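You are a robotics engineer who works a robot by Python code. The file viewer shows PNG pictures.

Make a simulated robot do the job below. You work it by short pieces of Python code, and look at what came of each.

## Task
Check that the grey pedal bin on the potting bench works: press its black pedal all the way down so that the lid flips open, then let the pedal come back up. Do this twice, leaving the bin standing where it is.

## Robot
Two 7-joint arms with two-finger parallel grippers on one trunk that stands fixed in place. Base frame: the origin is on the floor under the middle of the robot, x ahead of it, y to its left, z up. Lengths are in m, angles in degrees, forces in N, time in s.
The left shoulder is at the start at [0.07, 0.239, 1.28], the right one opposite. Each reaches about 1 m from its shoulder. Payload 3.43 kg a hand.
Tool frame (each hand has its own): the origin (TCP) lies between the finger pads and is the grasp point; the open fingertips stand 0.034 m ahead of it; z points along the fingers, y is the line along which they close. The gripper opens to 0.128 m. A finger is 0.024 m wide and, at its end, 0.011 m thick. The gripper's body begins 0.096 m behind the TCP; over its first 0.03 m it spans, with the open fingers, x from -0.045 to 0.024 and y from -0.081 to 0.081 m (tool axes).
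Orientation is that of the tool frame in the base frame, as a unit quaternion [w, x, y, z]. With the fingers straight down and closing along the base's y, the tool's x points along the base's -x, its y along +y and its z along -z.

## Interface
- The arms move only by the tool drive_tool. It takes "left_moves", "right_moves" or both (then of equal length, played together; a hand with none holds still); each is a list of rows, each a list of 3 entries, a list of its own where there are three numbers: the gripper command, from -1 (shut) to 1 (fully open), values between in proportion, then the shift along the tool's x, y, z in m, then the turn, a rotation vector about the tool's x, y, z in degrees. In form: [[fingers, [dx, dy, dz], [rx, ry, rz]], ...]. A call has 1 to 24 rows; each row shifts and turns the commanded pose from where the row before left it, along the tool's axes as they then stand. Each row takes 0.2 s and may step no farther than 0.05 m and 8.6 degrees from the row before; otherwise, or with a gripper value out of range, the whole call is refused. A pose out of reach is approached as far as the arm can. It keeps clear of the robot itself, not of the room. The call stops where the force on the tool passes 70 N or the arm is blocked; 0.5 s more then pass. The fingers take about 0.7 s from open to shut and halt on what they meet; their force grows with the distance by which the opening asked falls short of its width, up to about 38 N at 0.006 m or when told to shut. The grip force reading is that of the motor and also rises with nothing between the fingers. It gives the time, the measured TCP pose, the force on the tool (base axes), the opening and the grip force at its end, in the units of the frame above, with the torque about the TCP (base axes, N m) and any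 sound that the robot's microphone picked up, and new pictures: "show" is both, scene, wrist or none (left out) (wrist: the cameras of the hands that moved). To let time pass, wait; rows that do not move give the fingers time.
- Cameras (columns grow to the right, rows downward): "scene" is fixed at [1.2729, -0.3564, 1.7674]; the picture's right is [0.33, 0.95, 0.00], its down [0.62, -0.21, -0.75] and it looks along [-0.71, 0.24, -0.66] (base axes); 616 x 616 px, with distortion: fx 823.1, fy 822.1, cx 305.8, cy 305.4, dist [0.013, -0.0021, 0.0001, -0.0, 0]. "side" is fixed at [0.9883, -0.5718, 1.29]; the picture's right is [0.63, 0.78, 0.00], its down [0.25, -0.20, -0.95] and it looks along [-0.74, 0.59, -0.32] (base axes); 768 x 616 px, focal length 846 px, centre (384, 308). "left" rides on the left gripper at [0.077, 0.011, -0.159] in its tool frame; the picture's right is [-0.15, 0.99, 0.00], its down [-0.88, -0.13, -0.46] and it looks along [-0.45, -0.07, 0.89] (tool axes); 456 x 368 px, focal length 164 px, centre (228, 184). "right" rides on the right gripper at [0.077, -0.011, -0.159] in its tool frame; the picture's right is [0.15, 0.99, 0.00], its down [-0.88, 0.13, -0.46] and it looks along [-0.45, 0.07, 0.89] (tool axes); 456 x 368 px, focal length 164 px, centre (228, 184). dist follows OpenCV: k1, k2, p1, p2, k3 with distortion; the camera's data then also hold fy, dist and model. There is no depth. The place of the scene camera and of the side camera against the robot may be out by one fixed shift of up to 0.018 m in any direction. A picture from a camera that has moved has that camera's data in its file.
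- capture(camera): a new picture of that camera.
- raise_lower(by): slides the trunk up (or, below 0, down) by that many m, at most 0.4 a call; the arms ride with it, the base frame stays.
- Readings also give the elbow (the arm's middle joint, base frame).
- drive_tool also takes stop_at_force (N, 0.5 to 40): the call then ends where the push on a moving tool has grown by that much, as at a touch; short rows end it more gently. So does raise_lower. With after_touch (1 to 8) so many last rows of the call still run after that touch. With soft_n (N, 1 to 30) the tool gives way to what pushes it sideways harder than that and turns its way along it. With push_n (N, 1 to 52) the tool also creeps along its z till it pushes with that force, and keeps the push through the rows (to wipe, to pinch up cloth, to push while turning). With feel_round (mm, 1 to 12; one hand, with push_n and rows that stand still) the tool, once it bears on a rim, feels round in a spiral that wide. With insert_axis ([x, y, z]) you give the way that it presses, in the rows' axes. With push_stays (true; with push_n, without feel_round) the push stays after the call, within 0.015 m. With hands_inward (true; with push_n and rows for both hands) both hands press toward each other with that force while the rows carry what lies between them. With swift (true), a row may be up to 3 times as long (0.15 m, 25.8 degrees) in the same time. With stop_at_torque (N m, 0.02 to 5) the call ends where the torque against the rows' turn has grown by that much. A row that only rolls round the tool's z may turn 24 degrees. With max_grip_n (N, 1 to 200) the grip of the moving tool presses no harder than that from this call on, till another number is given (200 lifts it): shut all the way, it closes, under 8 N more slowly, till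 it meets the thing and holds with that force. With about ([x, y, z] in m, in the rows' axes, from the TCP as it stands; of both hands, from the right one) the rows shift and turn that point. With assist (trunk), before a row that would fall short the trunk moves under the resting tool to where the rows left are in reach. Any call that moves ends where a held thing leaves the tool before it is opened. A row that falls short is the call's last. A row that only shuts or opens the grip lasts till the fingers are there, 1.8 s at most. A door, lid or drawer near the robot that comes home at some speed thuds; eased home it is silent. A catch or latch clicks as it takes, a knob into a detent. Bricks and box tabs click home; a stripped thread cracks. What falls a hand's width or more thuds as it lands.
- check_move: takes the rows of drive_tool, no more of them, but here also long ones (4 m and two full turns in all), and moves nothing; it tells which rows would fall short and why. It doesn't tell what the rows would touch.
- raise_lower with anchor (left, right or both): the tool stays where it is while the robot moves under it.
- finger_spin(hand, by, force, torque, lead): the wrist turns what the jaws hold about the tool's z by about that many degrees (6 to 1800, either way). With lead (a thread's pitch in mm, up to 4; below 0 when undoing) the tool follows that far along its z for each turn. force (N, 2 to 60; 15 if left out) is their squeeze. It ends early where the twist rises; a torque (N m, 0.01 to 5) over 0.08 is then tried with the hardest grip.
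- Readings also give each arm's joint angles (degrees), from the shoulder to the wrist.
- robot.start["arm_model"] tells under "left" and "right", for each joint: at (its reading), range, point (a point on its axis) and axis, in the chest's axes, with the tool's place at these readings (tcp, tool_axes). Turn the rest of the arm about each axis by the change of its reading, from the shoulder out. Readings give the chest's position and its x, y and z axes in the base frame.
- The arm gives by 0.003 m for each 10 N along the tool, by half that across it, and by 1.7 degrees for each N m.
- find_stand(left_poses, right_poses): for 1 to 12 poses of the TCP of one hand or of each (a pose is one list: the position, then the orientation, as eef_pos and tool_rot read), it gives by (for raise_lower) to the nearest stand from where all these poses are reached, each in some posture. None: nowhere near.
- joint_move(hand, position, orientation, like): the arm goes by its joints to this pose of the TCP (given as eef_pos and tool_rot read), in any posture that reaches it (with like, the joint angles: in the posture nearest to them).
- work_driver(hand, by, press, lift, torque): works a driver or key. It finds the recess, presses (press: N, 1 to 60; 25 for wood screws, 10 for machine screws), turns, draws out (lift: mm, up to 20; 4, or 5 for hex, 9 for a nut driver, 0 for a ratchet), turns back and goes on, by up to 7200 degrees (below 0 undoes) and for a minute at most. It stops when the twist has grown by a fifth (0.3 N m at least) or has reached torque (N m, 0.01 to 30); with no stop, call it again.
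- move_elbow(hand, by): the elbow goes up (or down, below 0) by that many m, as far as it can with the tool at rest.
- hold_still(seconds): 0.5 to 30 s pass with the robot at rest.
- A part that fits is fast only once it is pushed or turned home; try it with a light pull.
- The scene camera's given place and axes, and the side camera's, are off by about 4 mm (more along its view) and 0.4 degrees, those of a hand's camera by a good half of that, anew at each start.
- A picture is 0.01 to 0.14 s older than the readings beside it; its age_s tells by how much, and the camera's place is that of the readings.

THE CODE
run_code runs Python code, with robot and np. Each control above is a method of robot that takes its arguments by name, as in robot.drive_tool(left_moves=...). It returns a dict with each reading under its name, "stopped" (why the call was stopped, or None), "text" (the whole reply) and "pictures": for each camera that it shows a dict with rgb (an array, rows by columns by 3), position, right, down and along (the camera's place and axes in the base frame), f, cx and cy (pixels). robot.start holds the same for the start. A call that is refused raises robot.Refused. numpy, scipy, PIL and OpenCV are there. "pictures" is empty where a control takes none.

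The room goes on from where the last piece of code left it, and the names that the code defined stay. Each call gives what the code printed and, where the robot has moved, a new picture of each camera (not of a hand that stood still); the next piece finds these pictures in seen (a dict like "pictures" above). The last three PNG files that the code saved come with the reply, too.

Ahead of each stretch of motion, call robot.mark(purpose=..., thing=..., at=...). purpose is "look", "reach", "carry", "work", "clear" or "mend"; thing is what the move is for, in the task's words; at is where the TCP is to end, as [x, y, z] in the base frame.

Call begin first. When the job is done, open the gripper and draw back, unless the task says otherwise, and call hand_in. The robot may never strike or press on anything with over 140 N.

Request:
begin()

```text
The code runs in /workdir/runs/start0.
time: 0.0
left_eef_pos: [0.5918, 0.1035, 1.2158]
left_tool_rot: [0.0, 0.0, 1.0, 0.001]
left_ft_force: [-0.4, -0.5, -0.3]
left_ft_torque: [-0.03, 0.01, 0.02]
left_gripper_width: 0.1281
left_gripper_force: 0.1
left_joint angles: [106.6, 27.3, -86.9, 96.3, -74.2, 98.7, -109.3]
left_elbow: [0.4516, 0.4077, 1.3942]
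right_eef_pos: [0.4978, -0.3162, 1.1616]
right_tool_rot: [-0.001, -0.001, 1.0, 0.001]
right_ft_force: [0.4, -0.1, 0.0]
right_ft_torque: [0.01, 0.01, 0.0]
right_gripper_width: 0.1281
right_gripper_force: 0.0
right_joint angles: [80.2, 55.2, -55.9, 120.2, -81.5, 115.2, -114.8]
right_elbow: [0.3356, -0.5747, 1.2531]
trunk travel left (down, up): [-0.76, 0.18]
chest position: [0.0055, -0.0005, 1.2795]
chest axes: [[1.0, 0.0004, -0.0042], [-0.0004, 1.0, 0.0009], [0.0042, -0.0009, 1.0]]
at 0 s; pictures: scene, right, left, side
```

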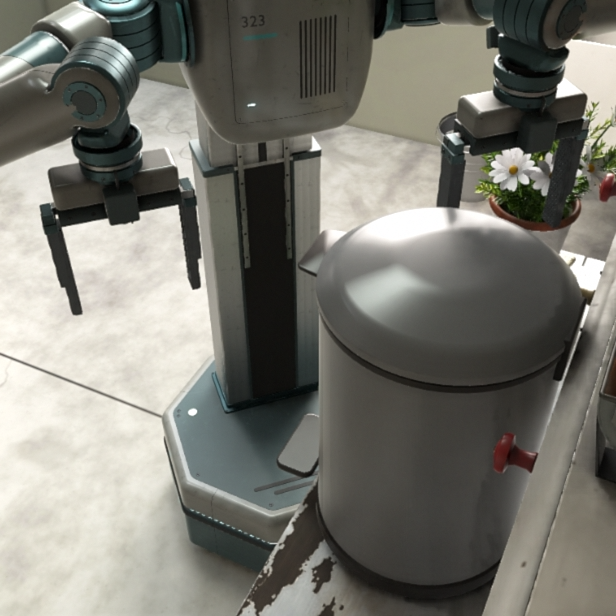

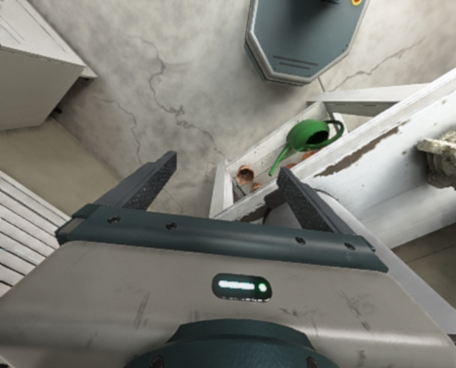

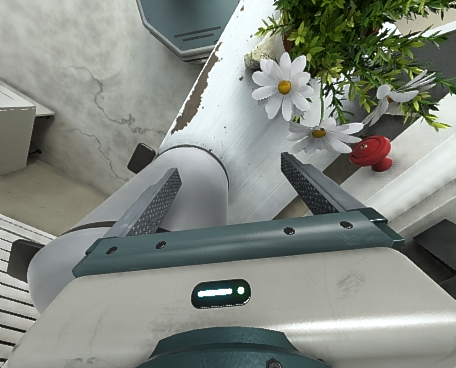

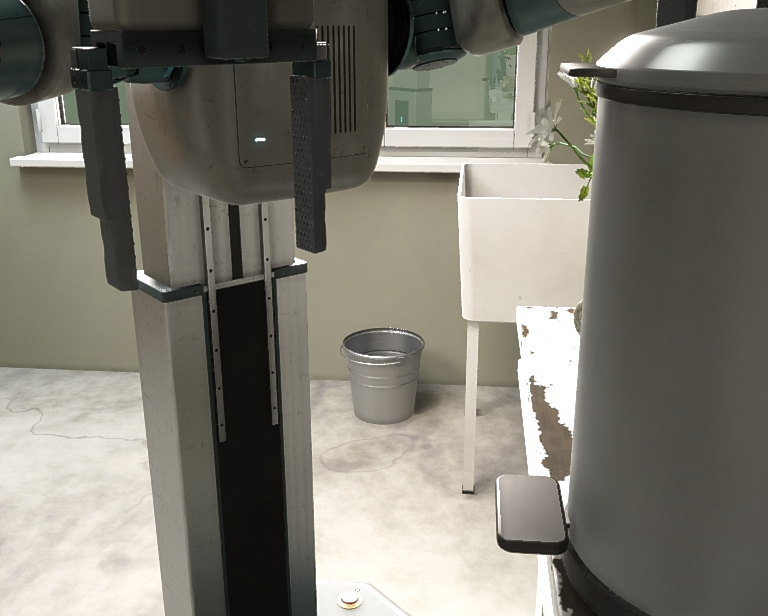

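```python
from PIL import Image
import cv2
P=robot.start["pictures"]
for k,v in P.items():
    print(k,{a:b for a,b in v.items() if a!='rgb'})
print({k:v for k,v in robot.start.items() if k not in('pictures','text')})
def crop(p,box,s,name):
    im=Image.fromarray(p['rgb']).crop(box); im=im.resize((im.width*s,im.height*s),Image.BICUBIC); im.save(name)
crop(P['scene'],(250,380,370,520),7,'a.png')
crop(P['side'],(470,450,610,616),6,'b.png')
crop(P['left'],(100,110,240,220),7,'c.png')
```

```text
scene {'position': array([ 1.2729, -0.3564,  1.7674]), 'right': array([0.3257, 0.9455, 0.    ]), 'down': array([ 0.6233, -0.2147, -0.7519]), 'along': array([-0.7109,  0.2449, -0.6593]), 'f': 823.1, 'cx': 305.8, 'cy': 305.4, 'fy': 822.1, 'dist': array([ 0.013 , -0.0021,  0.0001, -0.    ,  0.    ]), 'model': 'radial', 'age_s': 0.042}
right {'position': array([ 0.421 , -0.3272,  1.3206]), 'right': array([-0.1469,  0.9891,  0.0017]), 'down': array([0.8801, 0.1298, 0.4567]), 'along': array([ 0.4515,  0.0686, -0.8896]), 'f': 163.8, 'cx': 228.0, 'cy': 184.0, 'age_s': 0.035}
left {'position': array([0.5174, 0.1139, 1.3757]), 'right': array([1.457e-01, 9.893e-01, 6.000e-04]), 'down': array([ 0.8804, -0.13  ,  0.456 ]), 'along': array([ 0.4513, -0.0659, -0.89  ]), 'f': 163.8, 'cx': 228.0, 'cy': 184.0, 'age_s': 0.047}
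side {'position': array([ 0.9883, -0.5718,  1.29  ]), 'right': array([0.6259, 0.7799, 0.    ]), 'down': array([ 0.2511, -0.2015, -0.9467]), 'along': array([-0.7384,  0.5926, -0.322 ]), 'f': 846.2, 'cx': 384.0, 'cy': 308.0, 'age_s': 0.026}
{'stopped': None, 'time': 0.0, 'left_eef_pos': [0.5918, 0.1035, 1.2158], 'left_tool_rot': [0.0, 0.0, 1.0, 0.001], 'left_ft_force': [-0.4, -0.5, -0.3], 'left_ft_torque': [-0.03, 0.01, 0.02], 'left_gripper_width': 0.1281, 'left_gripper_force': 0.1, 'left_joint angles': [106.6, 27.3, -86.9, 96.3, -74.2, 98.7, -109.3], 'left_elbow': [0.4516, 0.4077, 1.3942], 'right_eef_pos': [0.4978, -0.3162, 1.1616], 'right_tool_rot': [-0.001, -0.001, 1.0, 0.001], 'right_ft_force': [0.4, -0.1, 0.0], 'right_ft_torque': [0.01, 0.01, 0.0], 'right_gripper_width': 0.1281, 'right_gripper_force': 0.0, 'right_joint angles': [80.2, 55.2, -55.9, 120.2, -81.5, 115.2, -114.8], 'right_elbow': [0.3356, -0.5747, 1.2531], 'trunk travel left (down, up)': [-0.76, 0.18], 'chest position': [0.0055, -0.0005, 1.2795], 'chest axes': [[1.0, 0.0004, -0.0042], [-0.0004, 1.0, 0.0009], [0.0042, -0.0009, 1.0]], 'arm_model': {'left': {'at': [106.62, 27.25, -86.94, 96.35, -74.15, 98.71, -109.25], 'range': [[-66.0, 170.0], [-23.0, 147.0], [-147.0, 147.0], [2.0, 144.0], [-164.0, 164.0], [-115.0, 115.0], [-172.0, 172.0]], 'point': [[0.0647, 0.1644, 0.0005], [0.0647, 0.2405, 0.0004], [0.174, 0.2994, 0.0335], [0.4429, 0.4078, 0.1167], [0.5071, 0.319, 0.1424], [0.5816, 0.1055, 0.1778], [0.582, 0.1055, 0.1228]], 'axis': [[0.0, -1.0, 0.0009], [-0.29, 0.0008, 0.957], [-0.8508, -0.4582, -0.2574], [0.3129, -0.0482, -0.9486], [-0.3255, 0.9328, -0.1548], [0.9438, 0.3305, 0.0066], [-0.0074, 0.001, 1.0]], 'slides': [False, False, False, False, False, False, False], 'tcp': [0.5834, 0.1053, -0.0582], 'tool_axes':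 [[-1.0, -0.0008, -0.0074], [-0.0008, 1.0, -0.001], [0.0074, -0.001, -1.0]]}, 'right': {'at': [80.2, 55.19, -55.88, 120.18, -81.54, 115.16, -114.81], 'range': [[-66.0, 170.0], [-23.0, 147.0], [-147.0, 147.0], [2.0, 144.0], [-164.0, 164.0], [-115.0, 115.0], [-172.0, 172.0]], 'point': [[0.0647, -0.1622, 0.0008], [0.0647, -0.2383, 0.0008], [0.137, -0.3439, -0.0113], [0.3308, -0.5747, -0.0251], [0.3998, -0.5016, 0.0255], [0.486, -0.3135, 0.1234], [0.4864, -0.3135, 0.0684]], 'axis': [[0.0, -1.0, 0.0009], [-0.1661, -0.0008, -0.9861], [0.563, -0.8211, -0.0941], [-0.3167, -0.3195, 0.8931], [0.3769, 0.8217, 0.4276], [-0.9075, 0.4199, -0.0069], [0.0074, -0.0004, -1.0]], 'slides': [False, False, False, False, False, False, False], 'tcp': [0.4878, -0.3136, -0.1126], 'tool_axes': [[-1.0, 0.0003, -0.0074], [0.0003, 1.0, -0.0004], [0.0074, -0.0004, -1.0]]}}}
at 0 s; pictures: a.png, b.png, c.png
```

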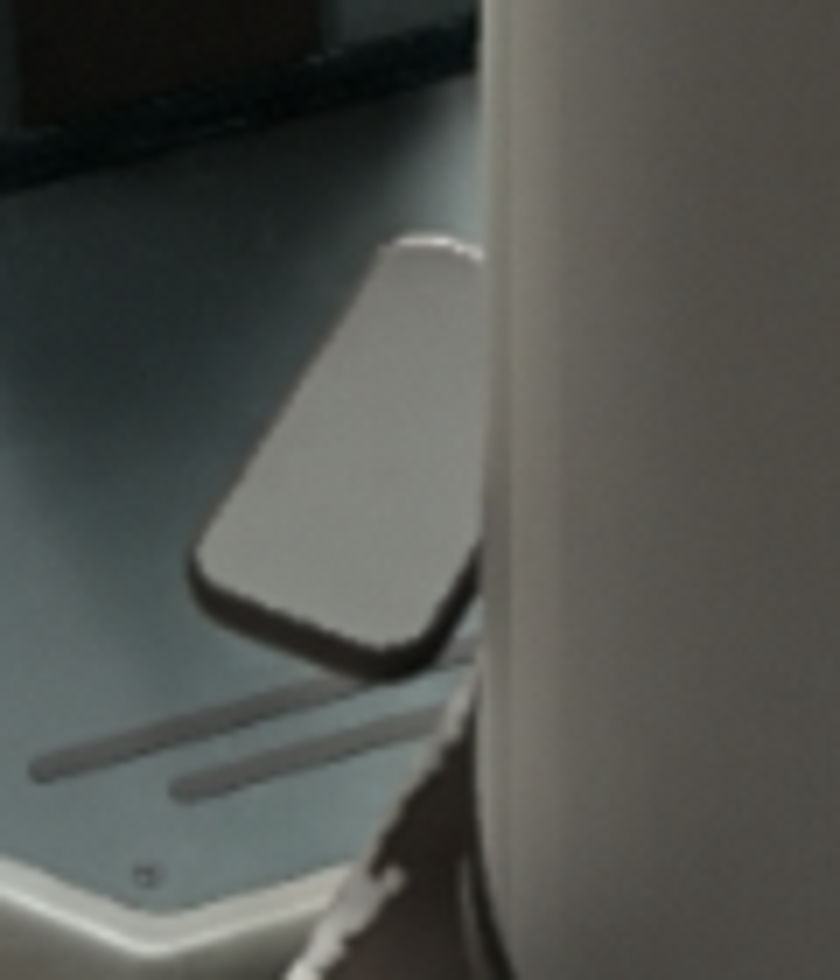

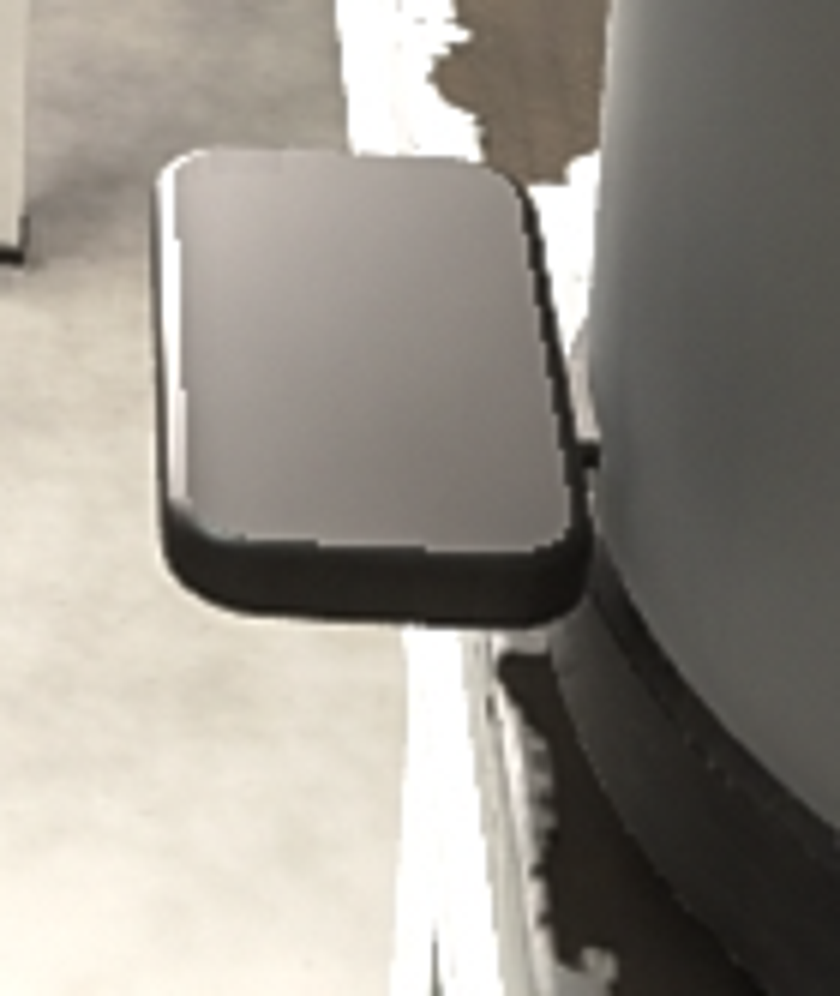

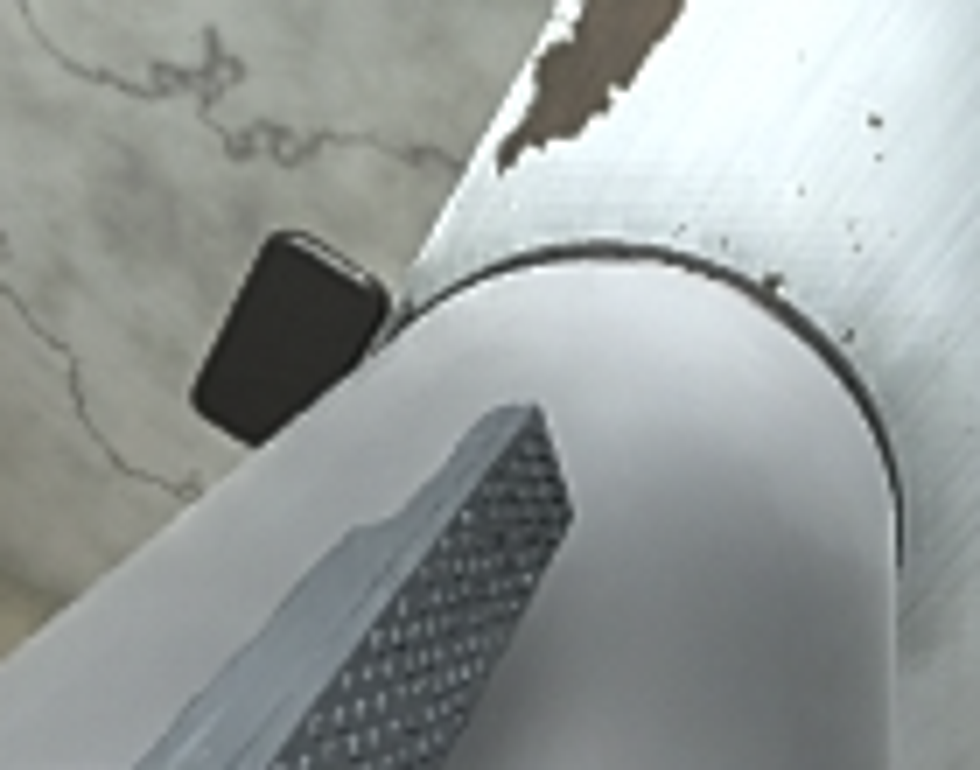

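```python
def ray(p,u,v):
    x=(u-p['cx'])/p['f']; y=(v-p['cy'])/p.get('fy',p['f'])
    if 'dist' in p:
        K=np.array([[p['f'],0,p['cx']],[0,p['fy'],p['cy']],[0,0,1]])
        x,y=cv2.undistortPoints(np.array([[[u,v]]],float),K,np.array(p['dist']))[0,0]
    d=p['along']+x*p['right']+y*p['down']
    return np.array(p['position']),d/np.linalg.norm(d)
def tri(obs):
    A=np.zeros((3,3));b=np.zeros(3);rs=[ray(*o) for o in obs]
    for o,d in rs:
        M=np.eye(3)-np.outer(d,d);A+=M;b+=M@o
    X=np.linalg.solve(A,b)
    return X.round(4),[round(float(np.linalg.norm(np.cross(X-o,d))),4) for o,d in rs]
def onz(p,u,v,z):
    o,d=ray(p,u,v);return (o+d*(z-o[2])/d[2]).round(4)
def proj(p,X):
    r=np.array(X)-p['position'];x=r@p['right']/(r@p['along']);y=r@p['down']/(r@p['along'])
    if 'dist' in p:
        r2=x*x+y*y;k=1+p['dist'][0]*r2+p['dist'][1]*r2*r2;x*=k;y*=k
    return np.array([p['cx']+p['f']*x,p['cy']+p.get('fy',p['f'])*y])
S,D,L,R=P['scene'],P['side'],P['left'],P['right']
print('near outer',tri([(D,496.7,539.2),(S,275.7,462.1),(L,126.4,167.9)]),tri([(D,496.7,539.2),(S,275.7,462.1)]))
print('near inner',tri([(D,567.5,542),(S,307.9,475)]))
print('far outer',tri([(D,496.3,474.7),(S,307.1,411.7),(L,139.7,141.7)]),tri([(D,496.3,474.7),(S,307.1,411.7)]))
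print('far inner',tri([(D,556.7,476.7),(L,156.9,151.7)]))
# fingers
for s in(-1,1):
    X=np.array([0.4978,-0.3162+s*0.0695,1.1616-0.034]);print(proj(S,X),proj(D,X))
crop(S,(30,170,230,330),5,'a.png')
crop(D,(70,180,350,310),4,'b.png')
crop(R,(190,140,370,260),6,'c.png')
```

```text
near outer (array([ 0.645 , -0.1885,  0.9445]), [0.0055, 0.0095, 0.0044]) (array([ 0.6378, -0.1812,  0.9342]), [0.0065, 0.0065])
near inner (array([ 0.6749, -0.1501,  0.9391]), [0.0054, 0.0054])
far outer (array([ 0.5808, -0.1239,  0.9444]), [0.0045, 0.0081, 0.004]) (array([ 0.5736, -0.1166,  0.9355]), [0.0053, 0.0053])
far inner (array([ 0.6111, -0.0923,  0.946 ]), [0.0004, 0.0004])
[ 66.74868385 309.01056176] [122.98626763 296.84180797]
[183.30903057 284.33620655] [309.49144259 259.31839124]
at 0 s; pictures: a.png, b.png, c.png
```

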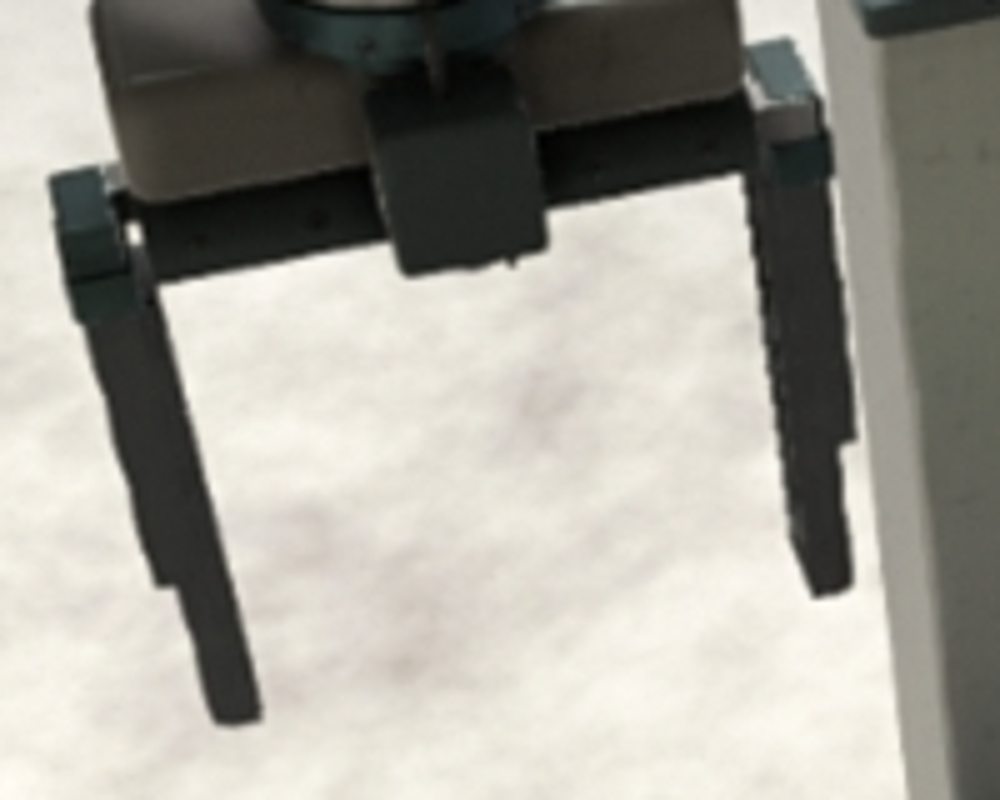

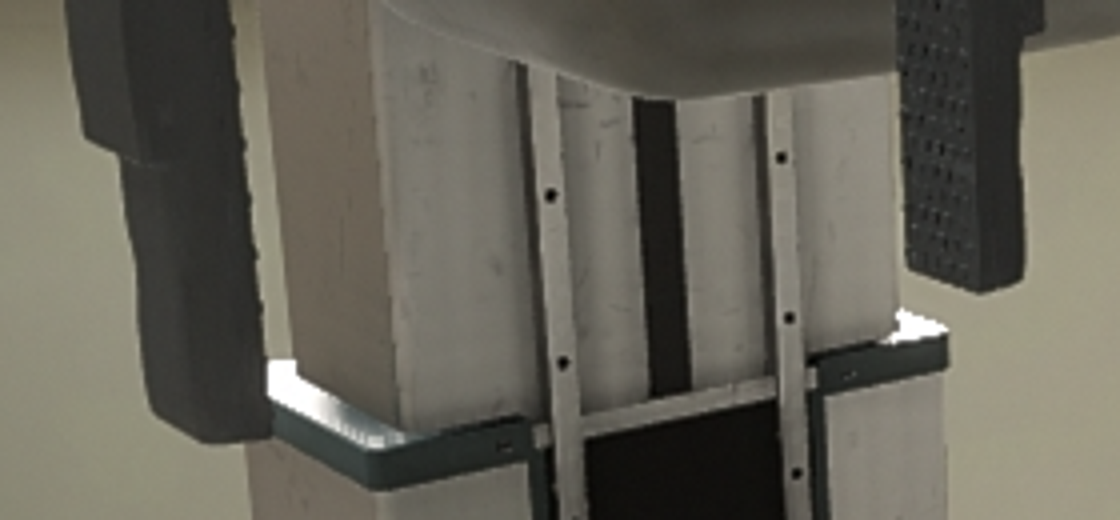

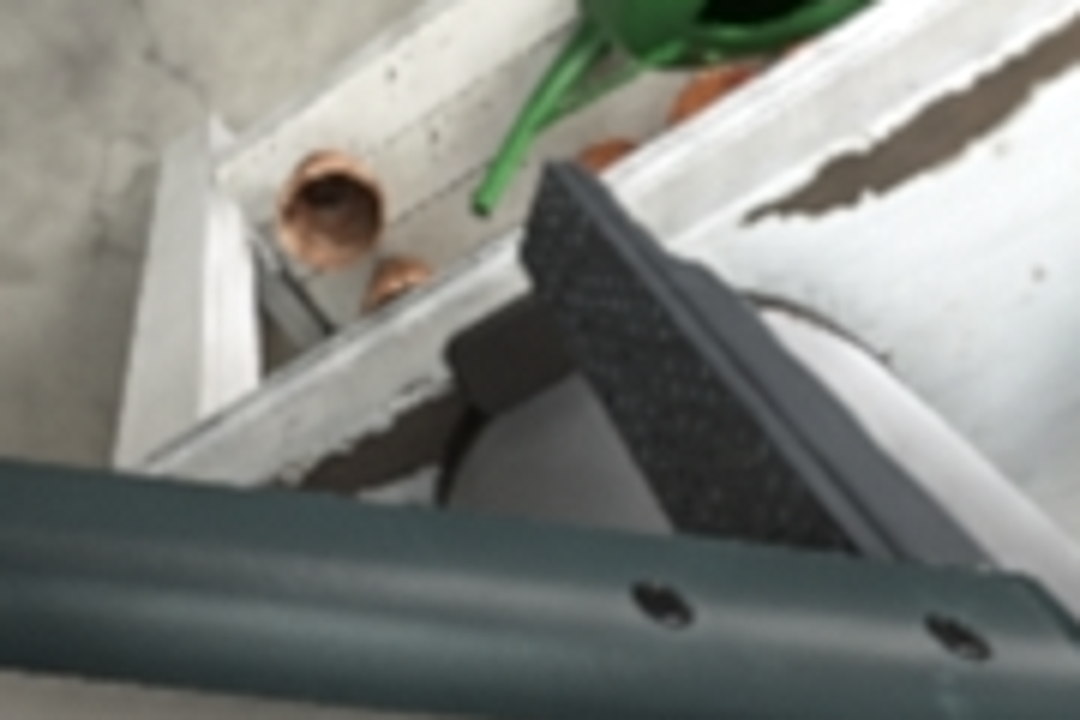

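```python
from scipy.optimize import least_squares
from scipy.spatial.transform import Rotation as Ro, Slerp
F=[np.array([0.4978+0.011,-0.3162+s*0.0695,1.1616-0.034]) for s in(-1,1)]
fo={'S':[(77.0,314.2),(196.2,288.6)],'D':[(129.1,290.1),(320.1,251.4)]}
def adj(p,q):
    p=dict(p);p['position']=p['position']+q[:3];Rm=Ro.from_rotvec(q[3:6]).as_matrix()
    for k in('right','down','along'):p[k]=Rm@p[k]
    return p
obs=[[('D',496.7,539.2),('S',275.7,462.1),('L',126.4,167.9),('R',190+440/6,140+342/6)],
[('D',567.5,542),('S',307.9,475),('R',190+480/6,140+422/6)],
[('D',496.3,474.7),('S',307.1,411.7),('L',139.7,141.7)],
[('D',556.7,476.7),('L',156.9,151.7)]]
def cams(q): return {'S':adj(S,q[0:6]),'D':adj(D,q[6:12]),'L':adj(L,q[12:18]),'R':adj(R,q[18:24])}
def res(q):
    C=cams(q);r=[]
    for k in fo:
        for X,o in zip(F,fo[k]): r+=list((proj(C[k],X)-o)/1.0)
    for i,ob in enumerate(obs):
        for k,u,v in ob: r+=list((proj(C[k],q[24+3*i:27+3*i])-(u-.45,v-.45))/(1.5 if k in'SD' else .8))
    for j,(a,b) in enumerate([(.01,.005),(.01,.005),(.002,.003),(.002,.003)]):
        r+=list(q[6*j:6*j+3]/a)+list(q[6*j+3:6*j+6]/b)
    return np.array(r)
q0=np.r_[np.zeros(24),.645,-.1885,.9445,.675,-.15,.94,.58,-.124,.944,.611,-.092,.946]
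so=least_squares(res,q0);print(so.cost,so.x[:24].reshape(4,6).round(4));PC=so.x[24:].reshape(4,3);print(PC.round(4),PC.mean(0))
C=cams(so.x);S2,D2,L2,R2=C['S'],C['D'],C['L'],C['R']
print('lid tab near outer',tri([(S2,298,267),(D2,562,69),(L2,6,272)]))
print('lid tab far outer',tri([(S2,325,229),(D2,558,63),(L2,14,238)]))
for z in(0.86,0.88,0.9):
    print(z,[onz(S2,u,v,z) for u,v in[(240,612),(316,480)]],[onz(L2,u,v,z) for u,v in[(160,147),(240,2)]],[onz(D2,u,v,z) for u,v in[(517,308),(529,470)]])
crop(S,(280,170,616,616),3,'a.png')
crop(L,(0,100,260,330),4,'b.png')
crop(D,(520,0,768,200),4,'c.png')
```

```text
5.145828849527571 [[-0.0125 -0.0085 -0.0096 -0.0023  0.001   0.0013]
 [-0.0033  0.0014 -0.0074 -0.0036 -0.0005  0.    ]
 [-0.0007  0.0001 -0.0003  0.0003  0.0008 -0.0004]
 [ 0.0009  0.0015  0.0012  0.0016 -0.0014  0.0006]]
[[ 0.6414 -0.1957  0.9406]
 [ 0.6784 -0.166   0.9455]
 [ 0.5779 -0.1311  0.9397]
 [ 0.61   -0.0957  0.9394]] [ 0.62690571 -0.14714273  0.94130195]
lid tab near outer (array([ 0.6544, -0.1684,  1.2523]), [0.0026, 0.0037, 0.0011])
lid tab far outer (array([ 0.6077, -0.1206,  1.253 ]), [0.0005, 0.0015, 0.0017])
0.86 [array([ 0.7767, -0.2819,  0.86  ]), array([ 0.6293, -0.1364,  0.86  ])] [array([ 0.6158, -0.1179,  0.86  ]), array([0.3258, 0.17  , 0.86  ])] [array([0.1527, 0.3584, 0.86  ]), array([0.4983, 0.0024, 0.86  ])]
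0.88 [array([ 0.7875, -0.2838,  0.88  ]), array([ 0.6434, -0.1415,  0.88  ])] [array([ 0.612 , -0.1089,  0.88  ]), array([0.3332, 0.1678, 0.88  ])] [array([0.1921, 0.3144, 0.88  ]), array([ 0.5213, -0.0247,  0.88  ])]
0.9 [array([ 0.7982, -0.2856,  0.9   ]), array([ 0.6574, -0.1465,  0.9   ])] [array([ 0.6081, -0.0999,  0.9   ]), array([0.3406, 0.1656, 0.9   ])] [array([0.2315, 0.2705, 0.9   ]), array([ 0.5443, -0.0518,  0.9   ])]
at 0 s; pictures: a.png, b.png, c.png
```

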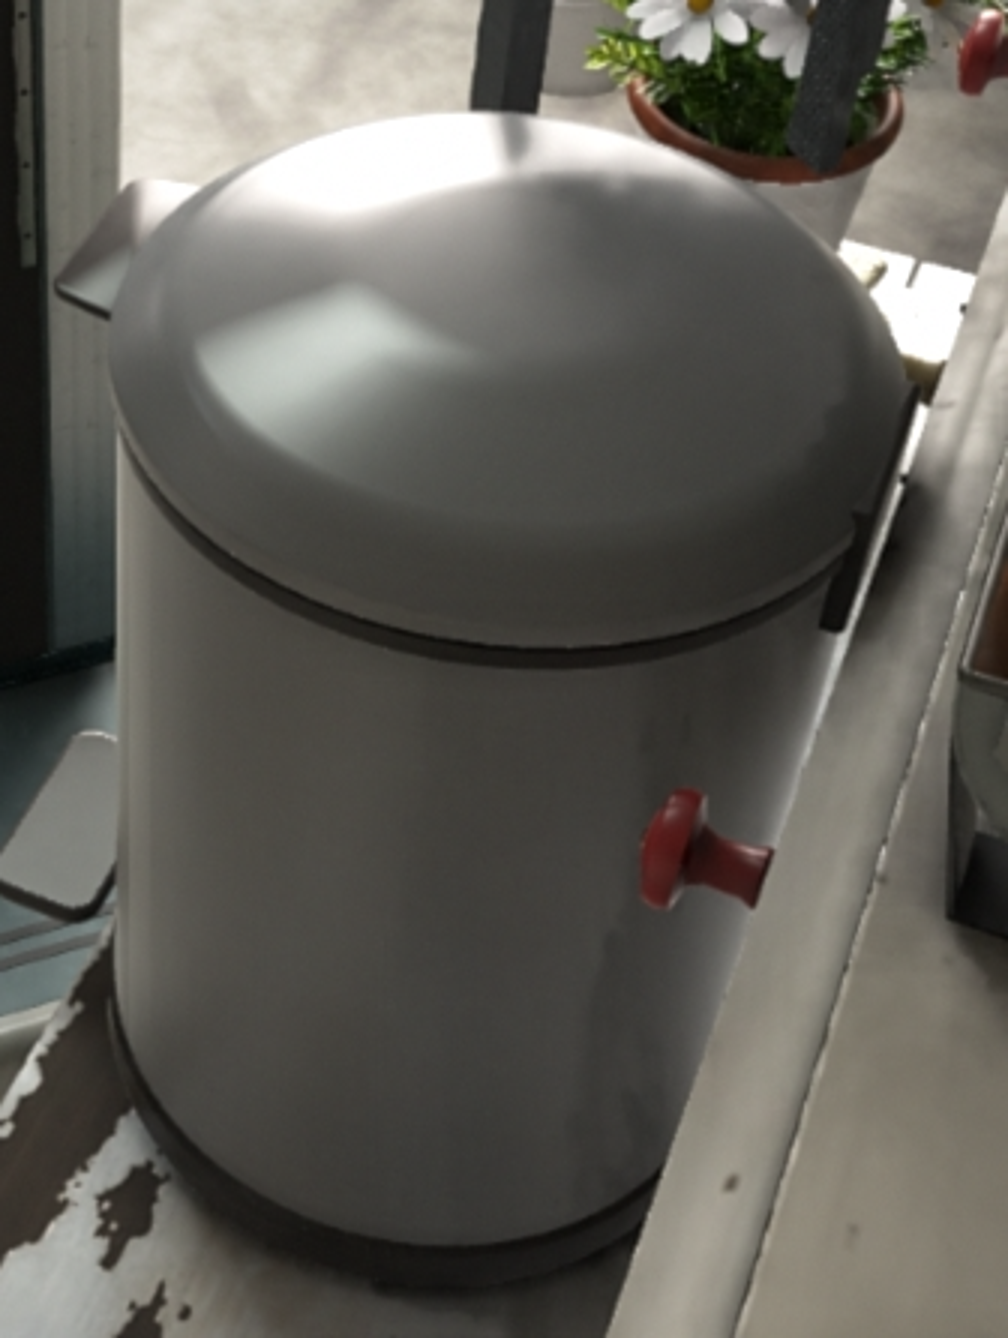

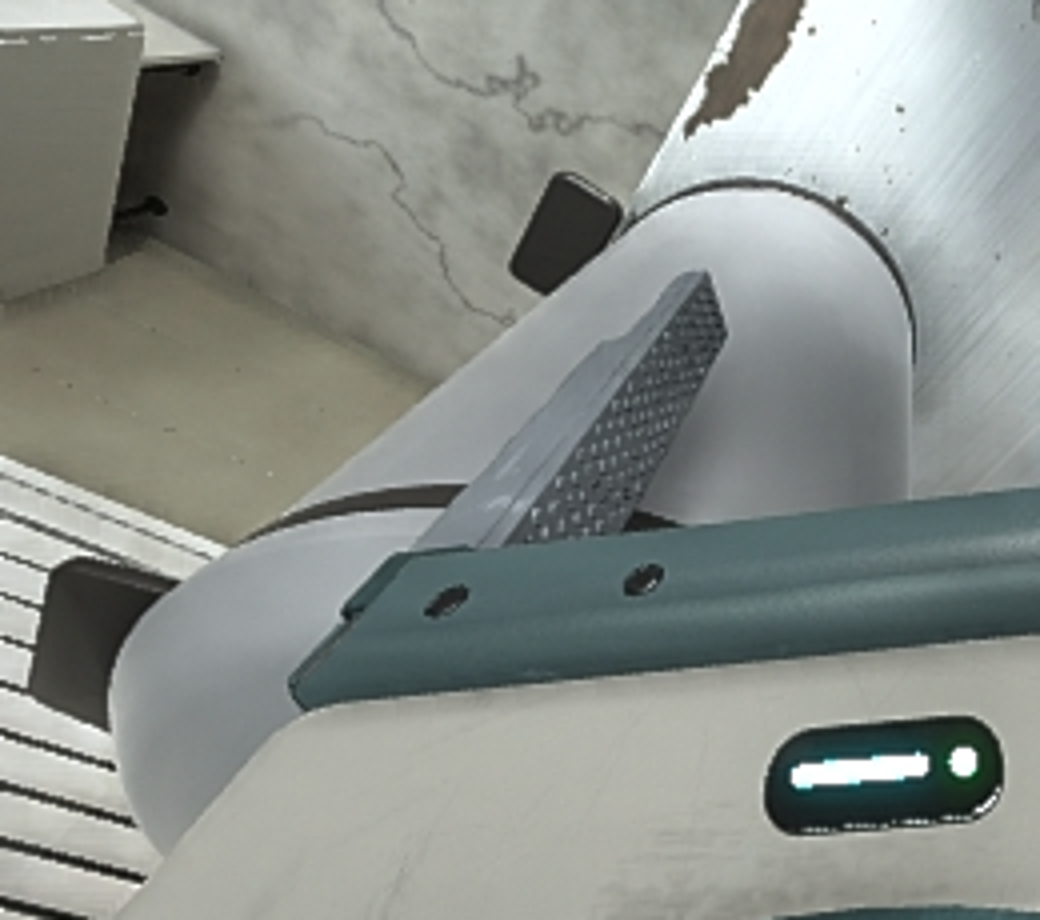

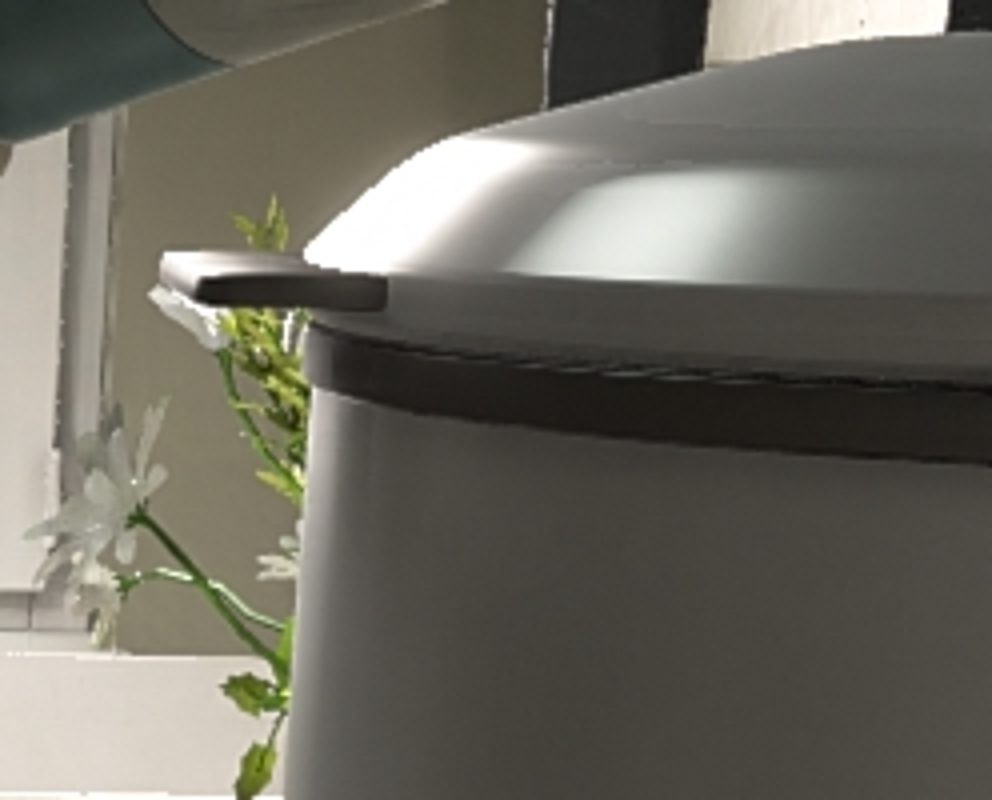

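```python
def sil(p,u,v,c):
    o,d=ray(p,u,v);e=d[:2]/np.linalg.norm(d[:2]);r=c-o[:2];return abs(e[0]*r[1]-e[1]*r[0])
so_=[(D2,596,115),(D2,592,195),(D2,569.5,520),(S2,318.5,340),(S2,318.5,450),(S2,556,385),(L2,227.3,210),(L2,100,203.7)]
f=least_squares(lambda q:[sil(p,u,v,q[:2])-q[2] for p,u,v in so_],[.73,-.045,.115]);print(f.x,f.fun.round(4))
BC=f.x[:2];PCm=PC.mean(0);dv=BC-PCm[:2];print(np.degrees(np.arctan2(dv[1],dv[0])),np.linalg.norm(dv)-f.x[2])
print('left hand corner clearance',np.linalg.norm(np.array([.5918+.024,.1035-.081])-BC)-f.x[2])
yaw=np.radians(45);n=np.array([np.cos(yaw),np.sin(yaw),0]);ez=np.array([0,0,1.]);t=np.cross(ez,n)
def Rq(q): return Ro.from_quat([q[1],q[2],q[3],q[0]])
def rows_to(p0,R0,poses,grips):
    rows=[]
    for (p,Rr),g in zip(poses,grips):
        rows.append([float(g),R0.inv().apply(p-p0).tolist(),(R0.inv()*Rr).as_rotvec(degrees=True).tolist()]);p0,R0=p,Rr
    return rows
a=np.radians(30)
tz=np.sin(a)*n-np.cos(a)*ez;tx=np.cross(t,tz);RT=Ro.from_matrix(np.c_[tx,t,tz])
contact=PCm-0.006*n
touch=contact-0.034*tz-0.011*tx
hover=touch+0.02*ez
print(touch,hover)
p0=np.array(robot.start['right_eef_pos']);R0=Rq(robot.start['right_tool_rot'])
N=11;sl=Slerp([0,1],Ro.concatenate([R0,RT]))
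ctrl=hover+0.07*ez-0.03*n
ss=[(lambda u:0.35*u+0.65*(3*u*u-2*u**3))((i+1)/N) for i in range(N)]
poses=[((1-s)**2*p0+2*s*(1-s)*ctrl+s*s*hover,sl(min(1,s))) for s in ss]
rows=rows_to(p0,R0,poses,[max(-1,1-2*(i+1)/6) for i in range(N)])
for r,(p,Rr) in zip(rows,poses):
    w=p-0.24*Rr.apply([0,0,1])
    print(round(np.linalg.norm(r[1]),3),round(np.linalg.norm(r[2]),1),p.round(3),'wrist n',round((w-PCm)@n,3),round(w[2],3))
print(robot.check_move(right_moves=rows+[[-1,RT.inv().apply(-0.07*ez).tolist(),[0,0,0]]])['text'])
```

```text
[ 0.73439412 -0.04315827  0.1207569 ] [ 0.001  -0.0004 -0.0025  0.0014  0.0001 -0.0014  0.0015  0.0003]
44.05073946397952 0.028797529277250128
left hand corner clearance 0.014799630236281142
[ 0.61737835 -0.15667009  0.97624682] [ 0.61737835 -0.15667009  0.99624682]
0.018 2.5 [ 0.507 -0.303  1.153] wrist n -0.201 1.393
0.027 3.9 [ 0.52  -0.285  1.139] wrist n -0.187 1.379
0.032 5.0 [ 0.536 -0.262  1.122] wrist n -0.172 1.36
0.035 5.8 [ 0.553 -0.239  1.103] wrist n -0.157 1.339
0.034 6.3 [ 0.569 -0.217  1.083] wrist n -0.145 1.316
0.031 6.4 [ 0.584 -0.198  1.063] wrist n -0.136 1.292
0.027 6.3 [ 0.596 -0.183  1.044] wrist n -0.131 1.269
0.022 5.8 [ 0.605 -0.171  1.027] wrist n -0.129 1.247
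0.017 5.0 [ 0.611 -0.163  1.013] wrist n -0.13 1.228
0.012 3.9 [ 0.615 -0.159  1.003] wrist n -0.132 1.213
0.007 2.5 [ 0.617 -0.157  0.996] wrist n -0.133 1.204
every row is in reach
at 0 s; pictures: scene, side
```

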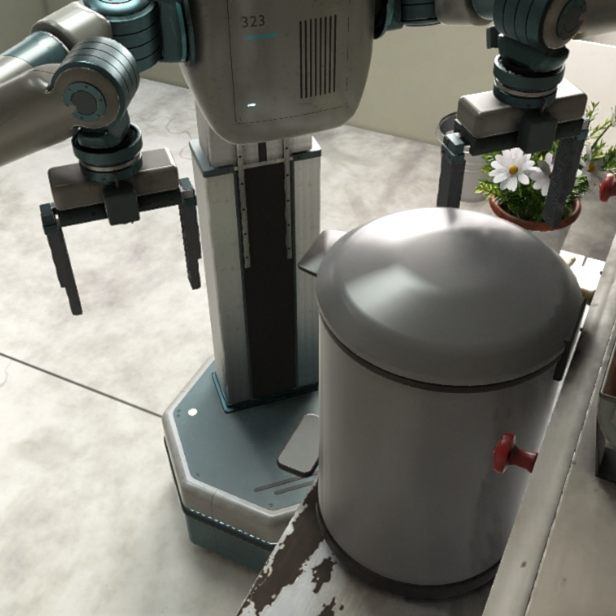

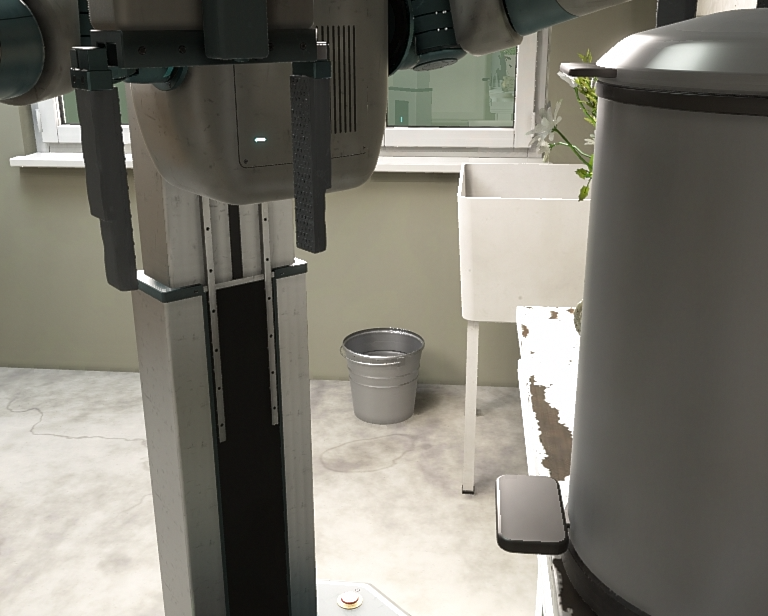

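```python
robot.mark(purpose="reach",thing="black pedal of the grey pedal bin",at=hover.round(4).tolist())
r=robot.drive_tool(right_moves=rows);print(r['text'])
```

```text
time: 3.7
left_eef_pos: [0.592, 0.1032, 1.2155]
left_tool_rot: [0.0, 0.0, 1.0, 0.002]
left_ft_force: [-0.2, -0.9, -0.5]
left_ft_torque: [-0.01, -0.01, -0.01]
left_gripper_width: 0.1281
left_gripper_force: 0.0
left_joint angles: [106.7, 27.2, -87.2, 96.3, -74.0, 98.6, -109.2]
left_elbow: [0.4484, 0.4059, 1.3982]
right_eef_pos: [0.617, -0.1551, 0.9981]
right_tool_rot: [0.238, -0.369, 0.893, 0.1]
right_ft_force: [-0.5, -0.1, 0.3]
right_ft_torque: [-0.01, 0.01, -0.04]
right_gripper_width: 0.0
right_gripper_force: 29.3
right_joint angles: [69.7, 47.4, -75.2, 116.6, -114.1, 67.8, -156.5]
right_elbow: [0.367, -0.533, 1.1792]
right joints allow a turn about the tool's z of: [360.0, -20.0]
trunk travel left (down, up): [-0.76, 0.18]
chest position: [0.0057, -0.0002, 1.2796]
chest axes: [[1.0, 0.0, -0.0043], [0.0, 1.0, 0.0006], [0.0043, -0.0006, 1.0]]
at 4 s; pictures: scene, right, side
```

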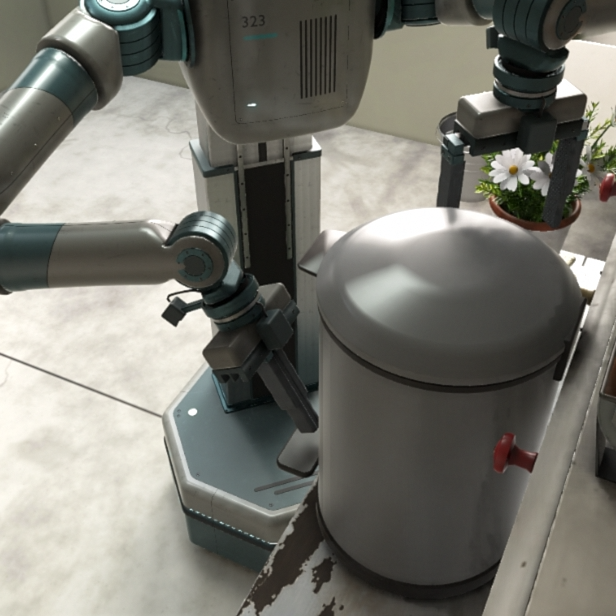

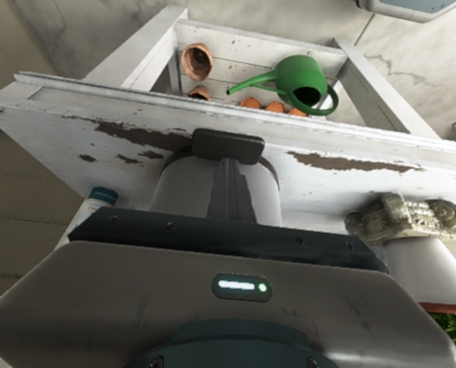

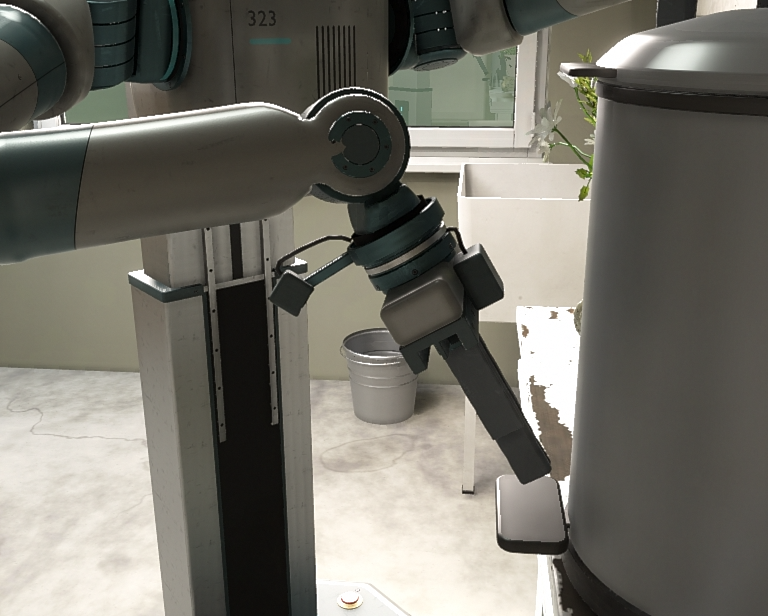

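```python
def vr(dz,k): return [[-1,RT.inv().apply(ez*dz/k).tolist(),[0,0,0]] for _ in range(k)]
def brief(r): print({k:v for k,v in r.items() if k not in('pictures','text') and not k.startswith(('left','chest','trunk'))})
robot.mark(purpose="work",thing="black pedal of the grey pedal bin",at=(hover-0.048*ez).round(4).tolist())
r=robot.drive_tool(right_moves=vr(-0.048,12),stop_at_force=20);print(r['text'])
```

```text
time: 6.8
left_eef_pos: [0.5919, 0.1038, 1.2155]
left_tool_rot: [0.0, 0.0, 1.0, 0.002]
left_ft_force: [0.4, -0.6, 0.2]
left_ft_torque: [-0.01, -0.02, -0.01]
left_gripper_width: 0.1281
left_gripper_force: 0.1
left_joint angles: [106.7, 27.2, -87.2, 96.1, -74.1, 98.6, -109.4]
left_elbow: [0.4477, 0.4061, 1.397]
right_eef_pos: [0.617, -0.1547, 0.9539]
right_tool_rot: [0.242, -0.369, 0.892, 0.099]
right_ft_force: [-0.8, 0.3, 7.8]
right_ft_torque: [0.04, -0.04, 0.02]
right_gripper_width: 0.0
right_gripper_force: 29.7
right_joint angles: [65.5, 47.1, -76.7, 114.7, -118.5, 63.9, -157.3]
right_elbow: [0.3598, -0.5333, 1.1554]
right joints allow a turn about the tool's z of: [360.0, -20.0]
trunk travel left (down, up): [-0.76, 0.18]
chest position: [0.0046, -0.0001, 1.28]
chest axes: [[1.0, 0.0001, -0.0036], [-0.0001, 1.0, 0.0003], [0.0036, -0.0003, 1.0]]
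heard: click
at 7 s; pictures: scene, right, side
```

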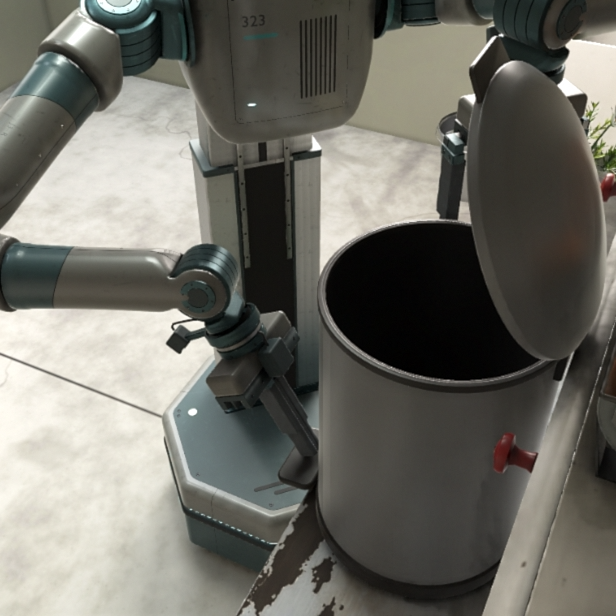

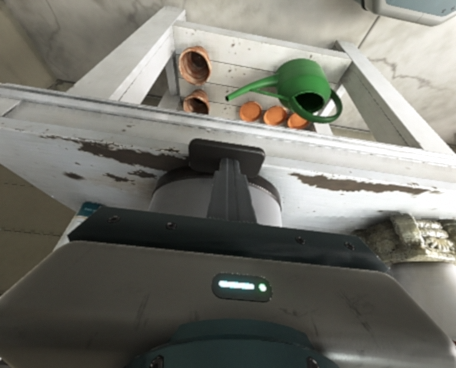

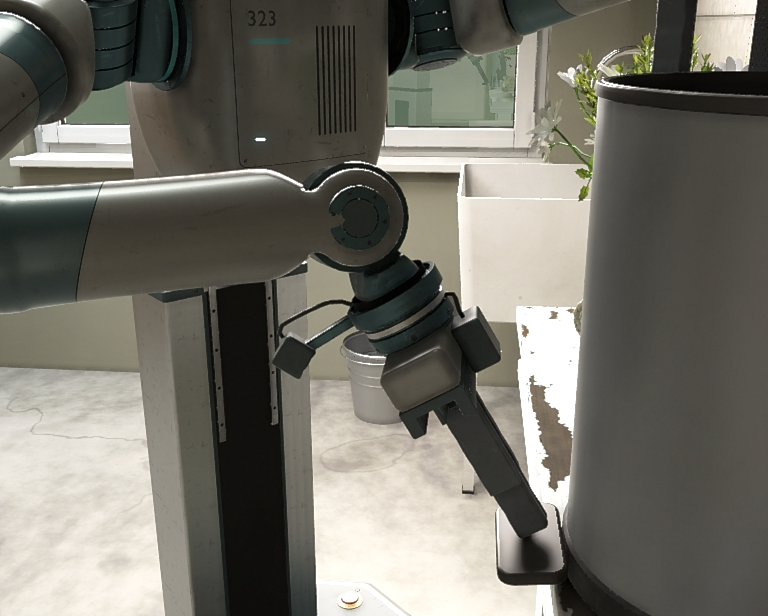

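```python
s1=seen
robot.mark(purpose="work",thing="black pedal of the grey pedal bin",at=(hover-0.058*ez).round(4).tolist())
r=robot.drive_tool(right_moves=vr(-0.010,6),stop_at_force=7);brief(r)
```

```text
{'stopped': "stopped in row 6 (right hand): the force on the tool changed by as much as was asked; the commanded pose now lies on the row's line, as far along as the tool got", 'time': 8.7, 'right_eef_pos': [0.6173, -0.1554, 0.9509], 'right_tool_rot': [0.24, -0.369, 0.892, 0.101], 'right_ft_force': [0.2, 0.6, 2.8], 'right_ft_torque': [0.03, -0.01, 0.0], 'right_gripper_width': 0.0, 'right_gripper_force': 29.2, 'right_joint angles': [65.3, 47.0, -76.8, 114.5, -118.5, 63.9, -157.4], 'right_elbow': [0.3586, -0.5296, 1.1546], "right joints allow a turn about the tool's z of": [360.0, -20.0], 'stopped in row 6 (right hand)': "the force on the tool changed by as much as was asked; the commanded pose now lies on the row's line, as far along as the tool got"}
at 9 s; pictures: scene, side
```

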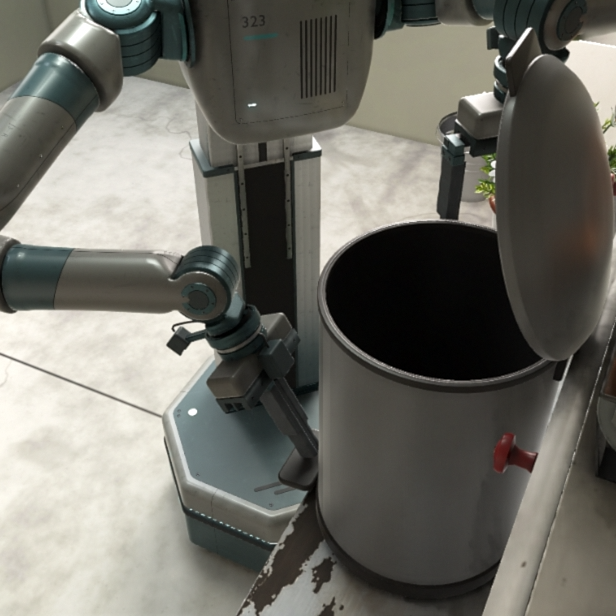

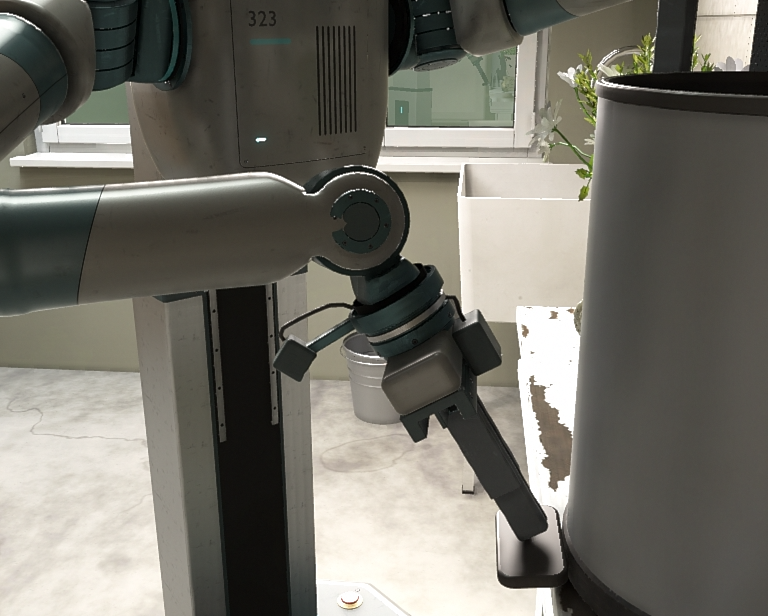

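```python
s2=seen;pb=np.array(r['right_eef_pos'])
robot.mark(purpose="work",thing="black pedal of the grey pedal bin (let it come back up)",at=(pb+0.035*ez).round(4).tolist())
r=robot.drive_tool(right_moves=vr(0.035,9));brief(r)
```

```text
{'stopped': None, 'time': 11.0, 'right_eef_pos': [0.6155, -0.1556, 0.9854], 'right_tool_rot': [0.239, -0.37, 0.892, 0.1], 'right_ft_force': [0.3, 0.2, 0.1], 'right_ft_torque': [-0.01, 0.02, 0.01], 'right_gripper_width': 0.0, 'right_gripper_force': 29.3, 'right_joint angles': [68.3, 47.4, -75.5, 116.3, -115.5, 66.9, -156.6], 'right_elbow': [0.3639, -0.5323, 1.1714], "right joints allow a turn about the tool's z of": [360.0, -20.0], 'heard': 'thud'}
at 11 s; pictures: scene, right, side
```

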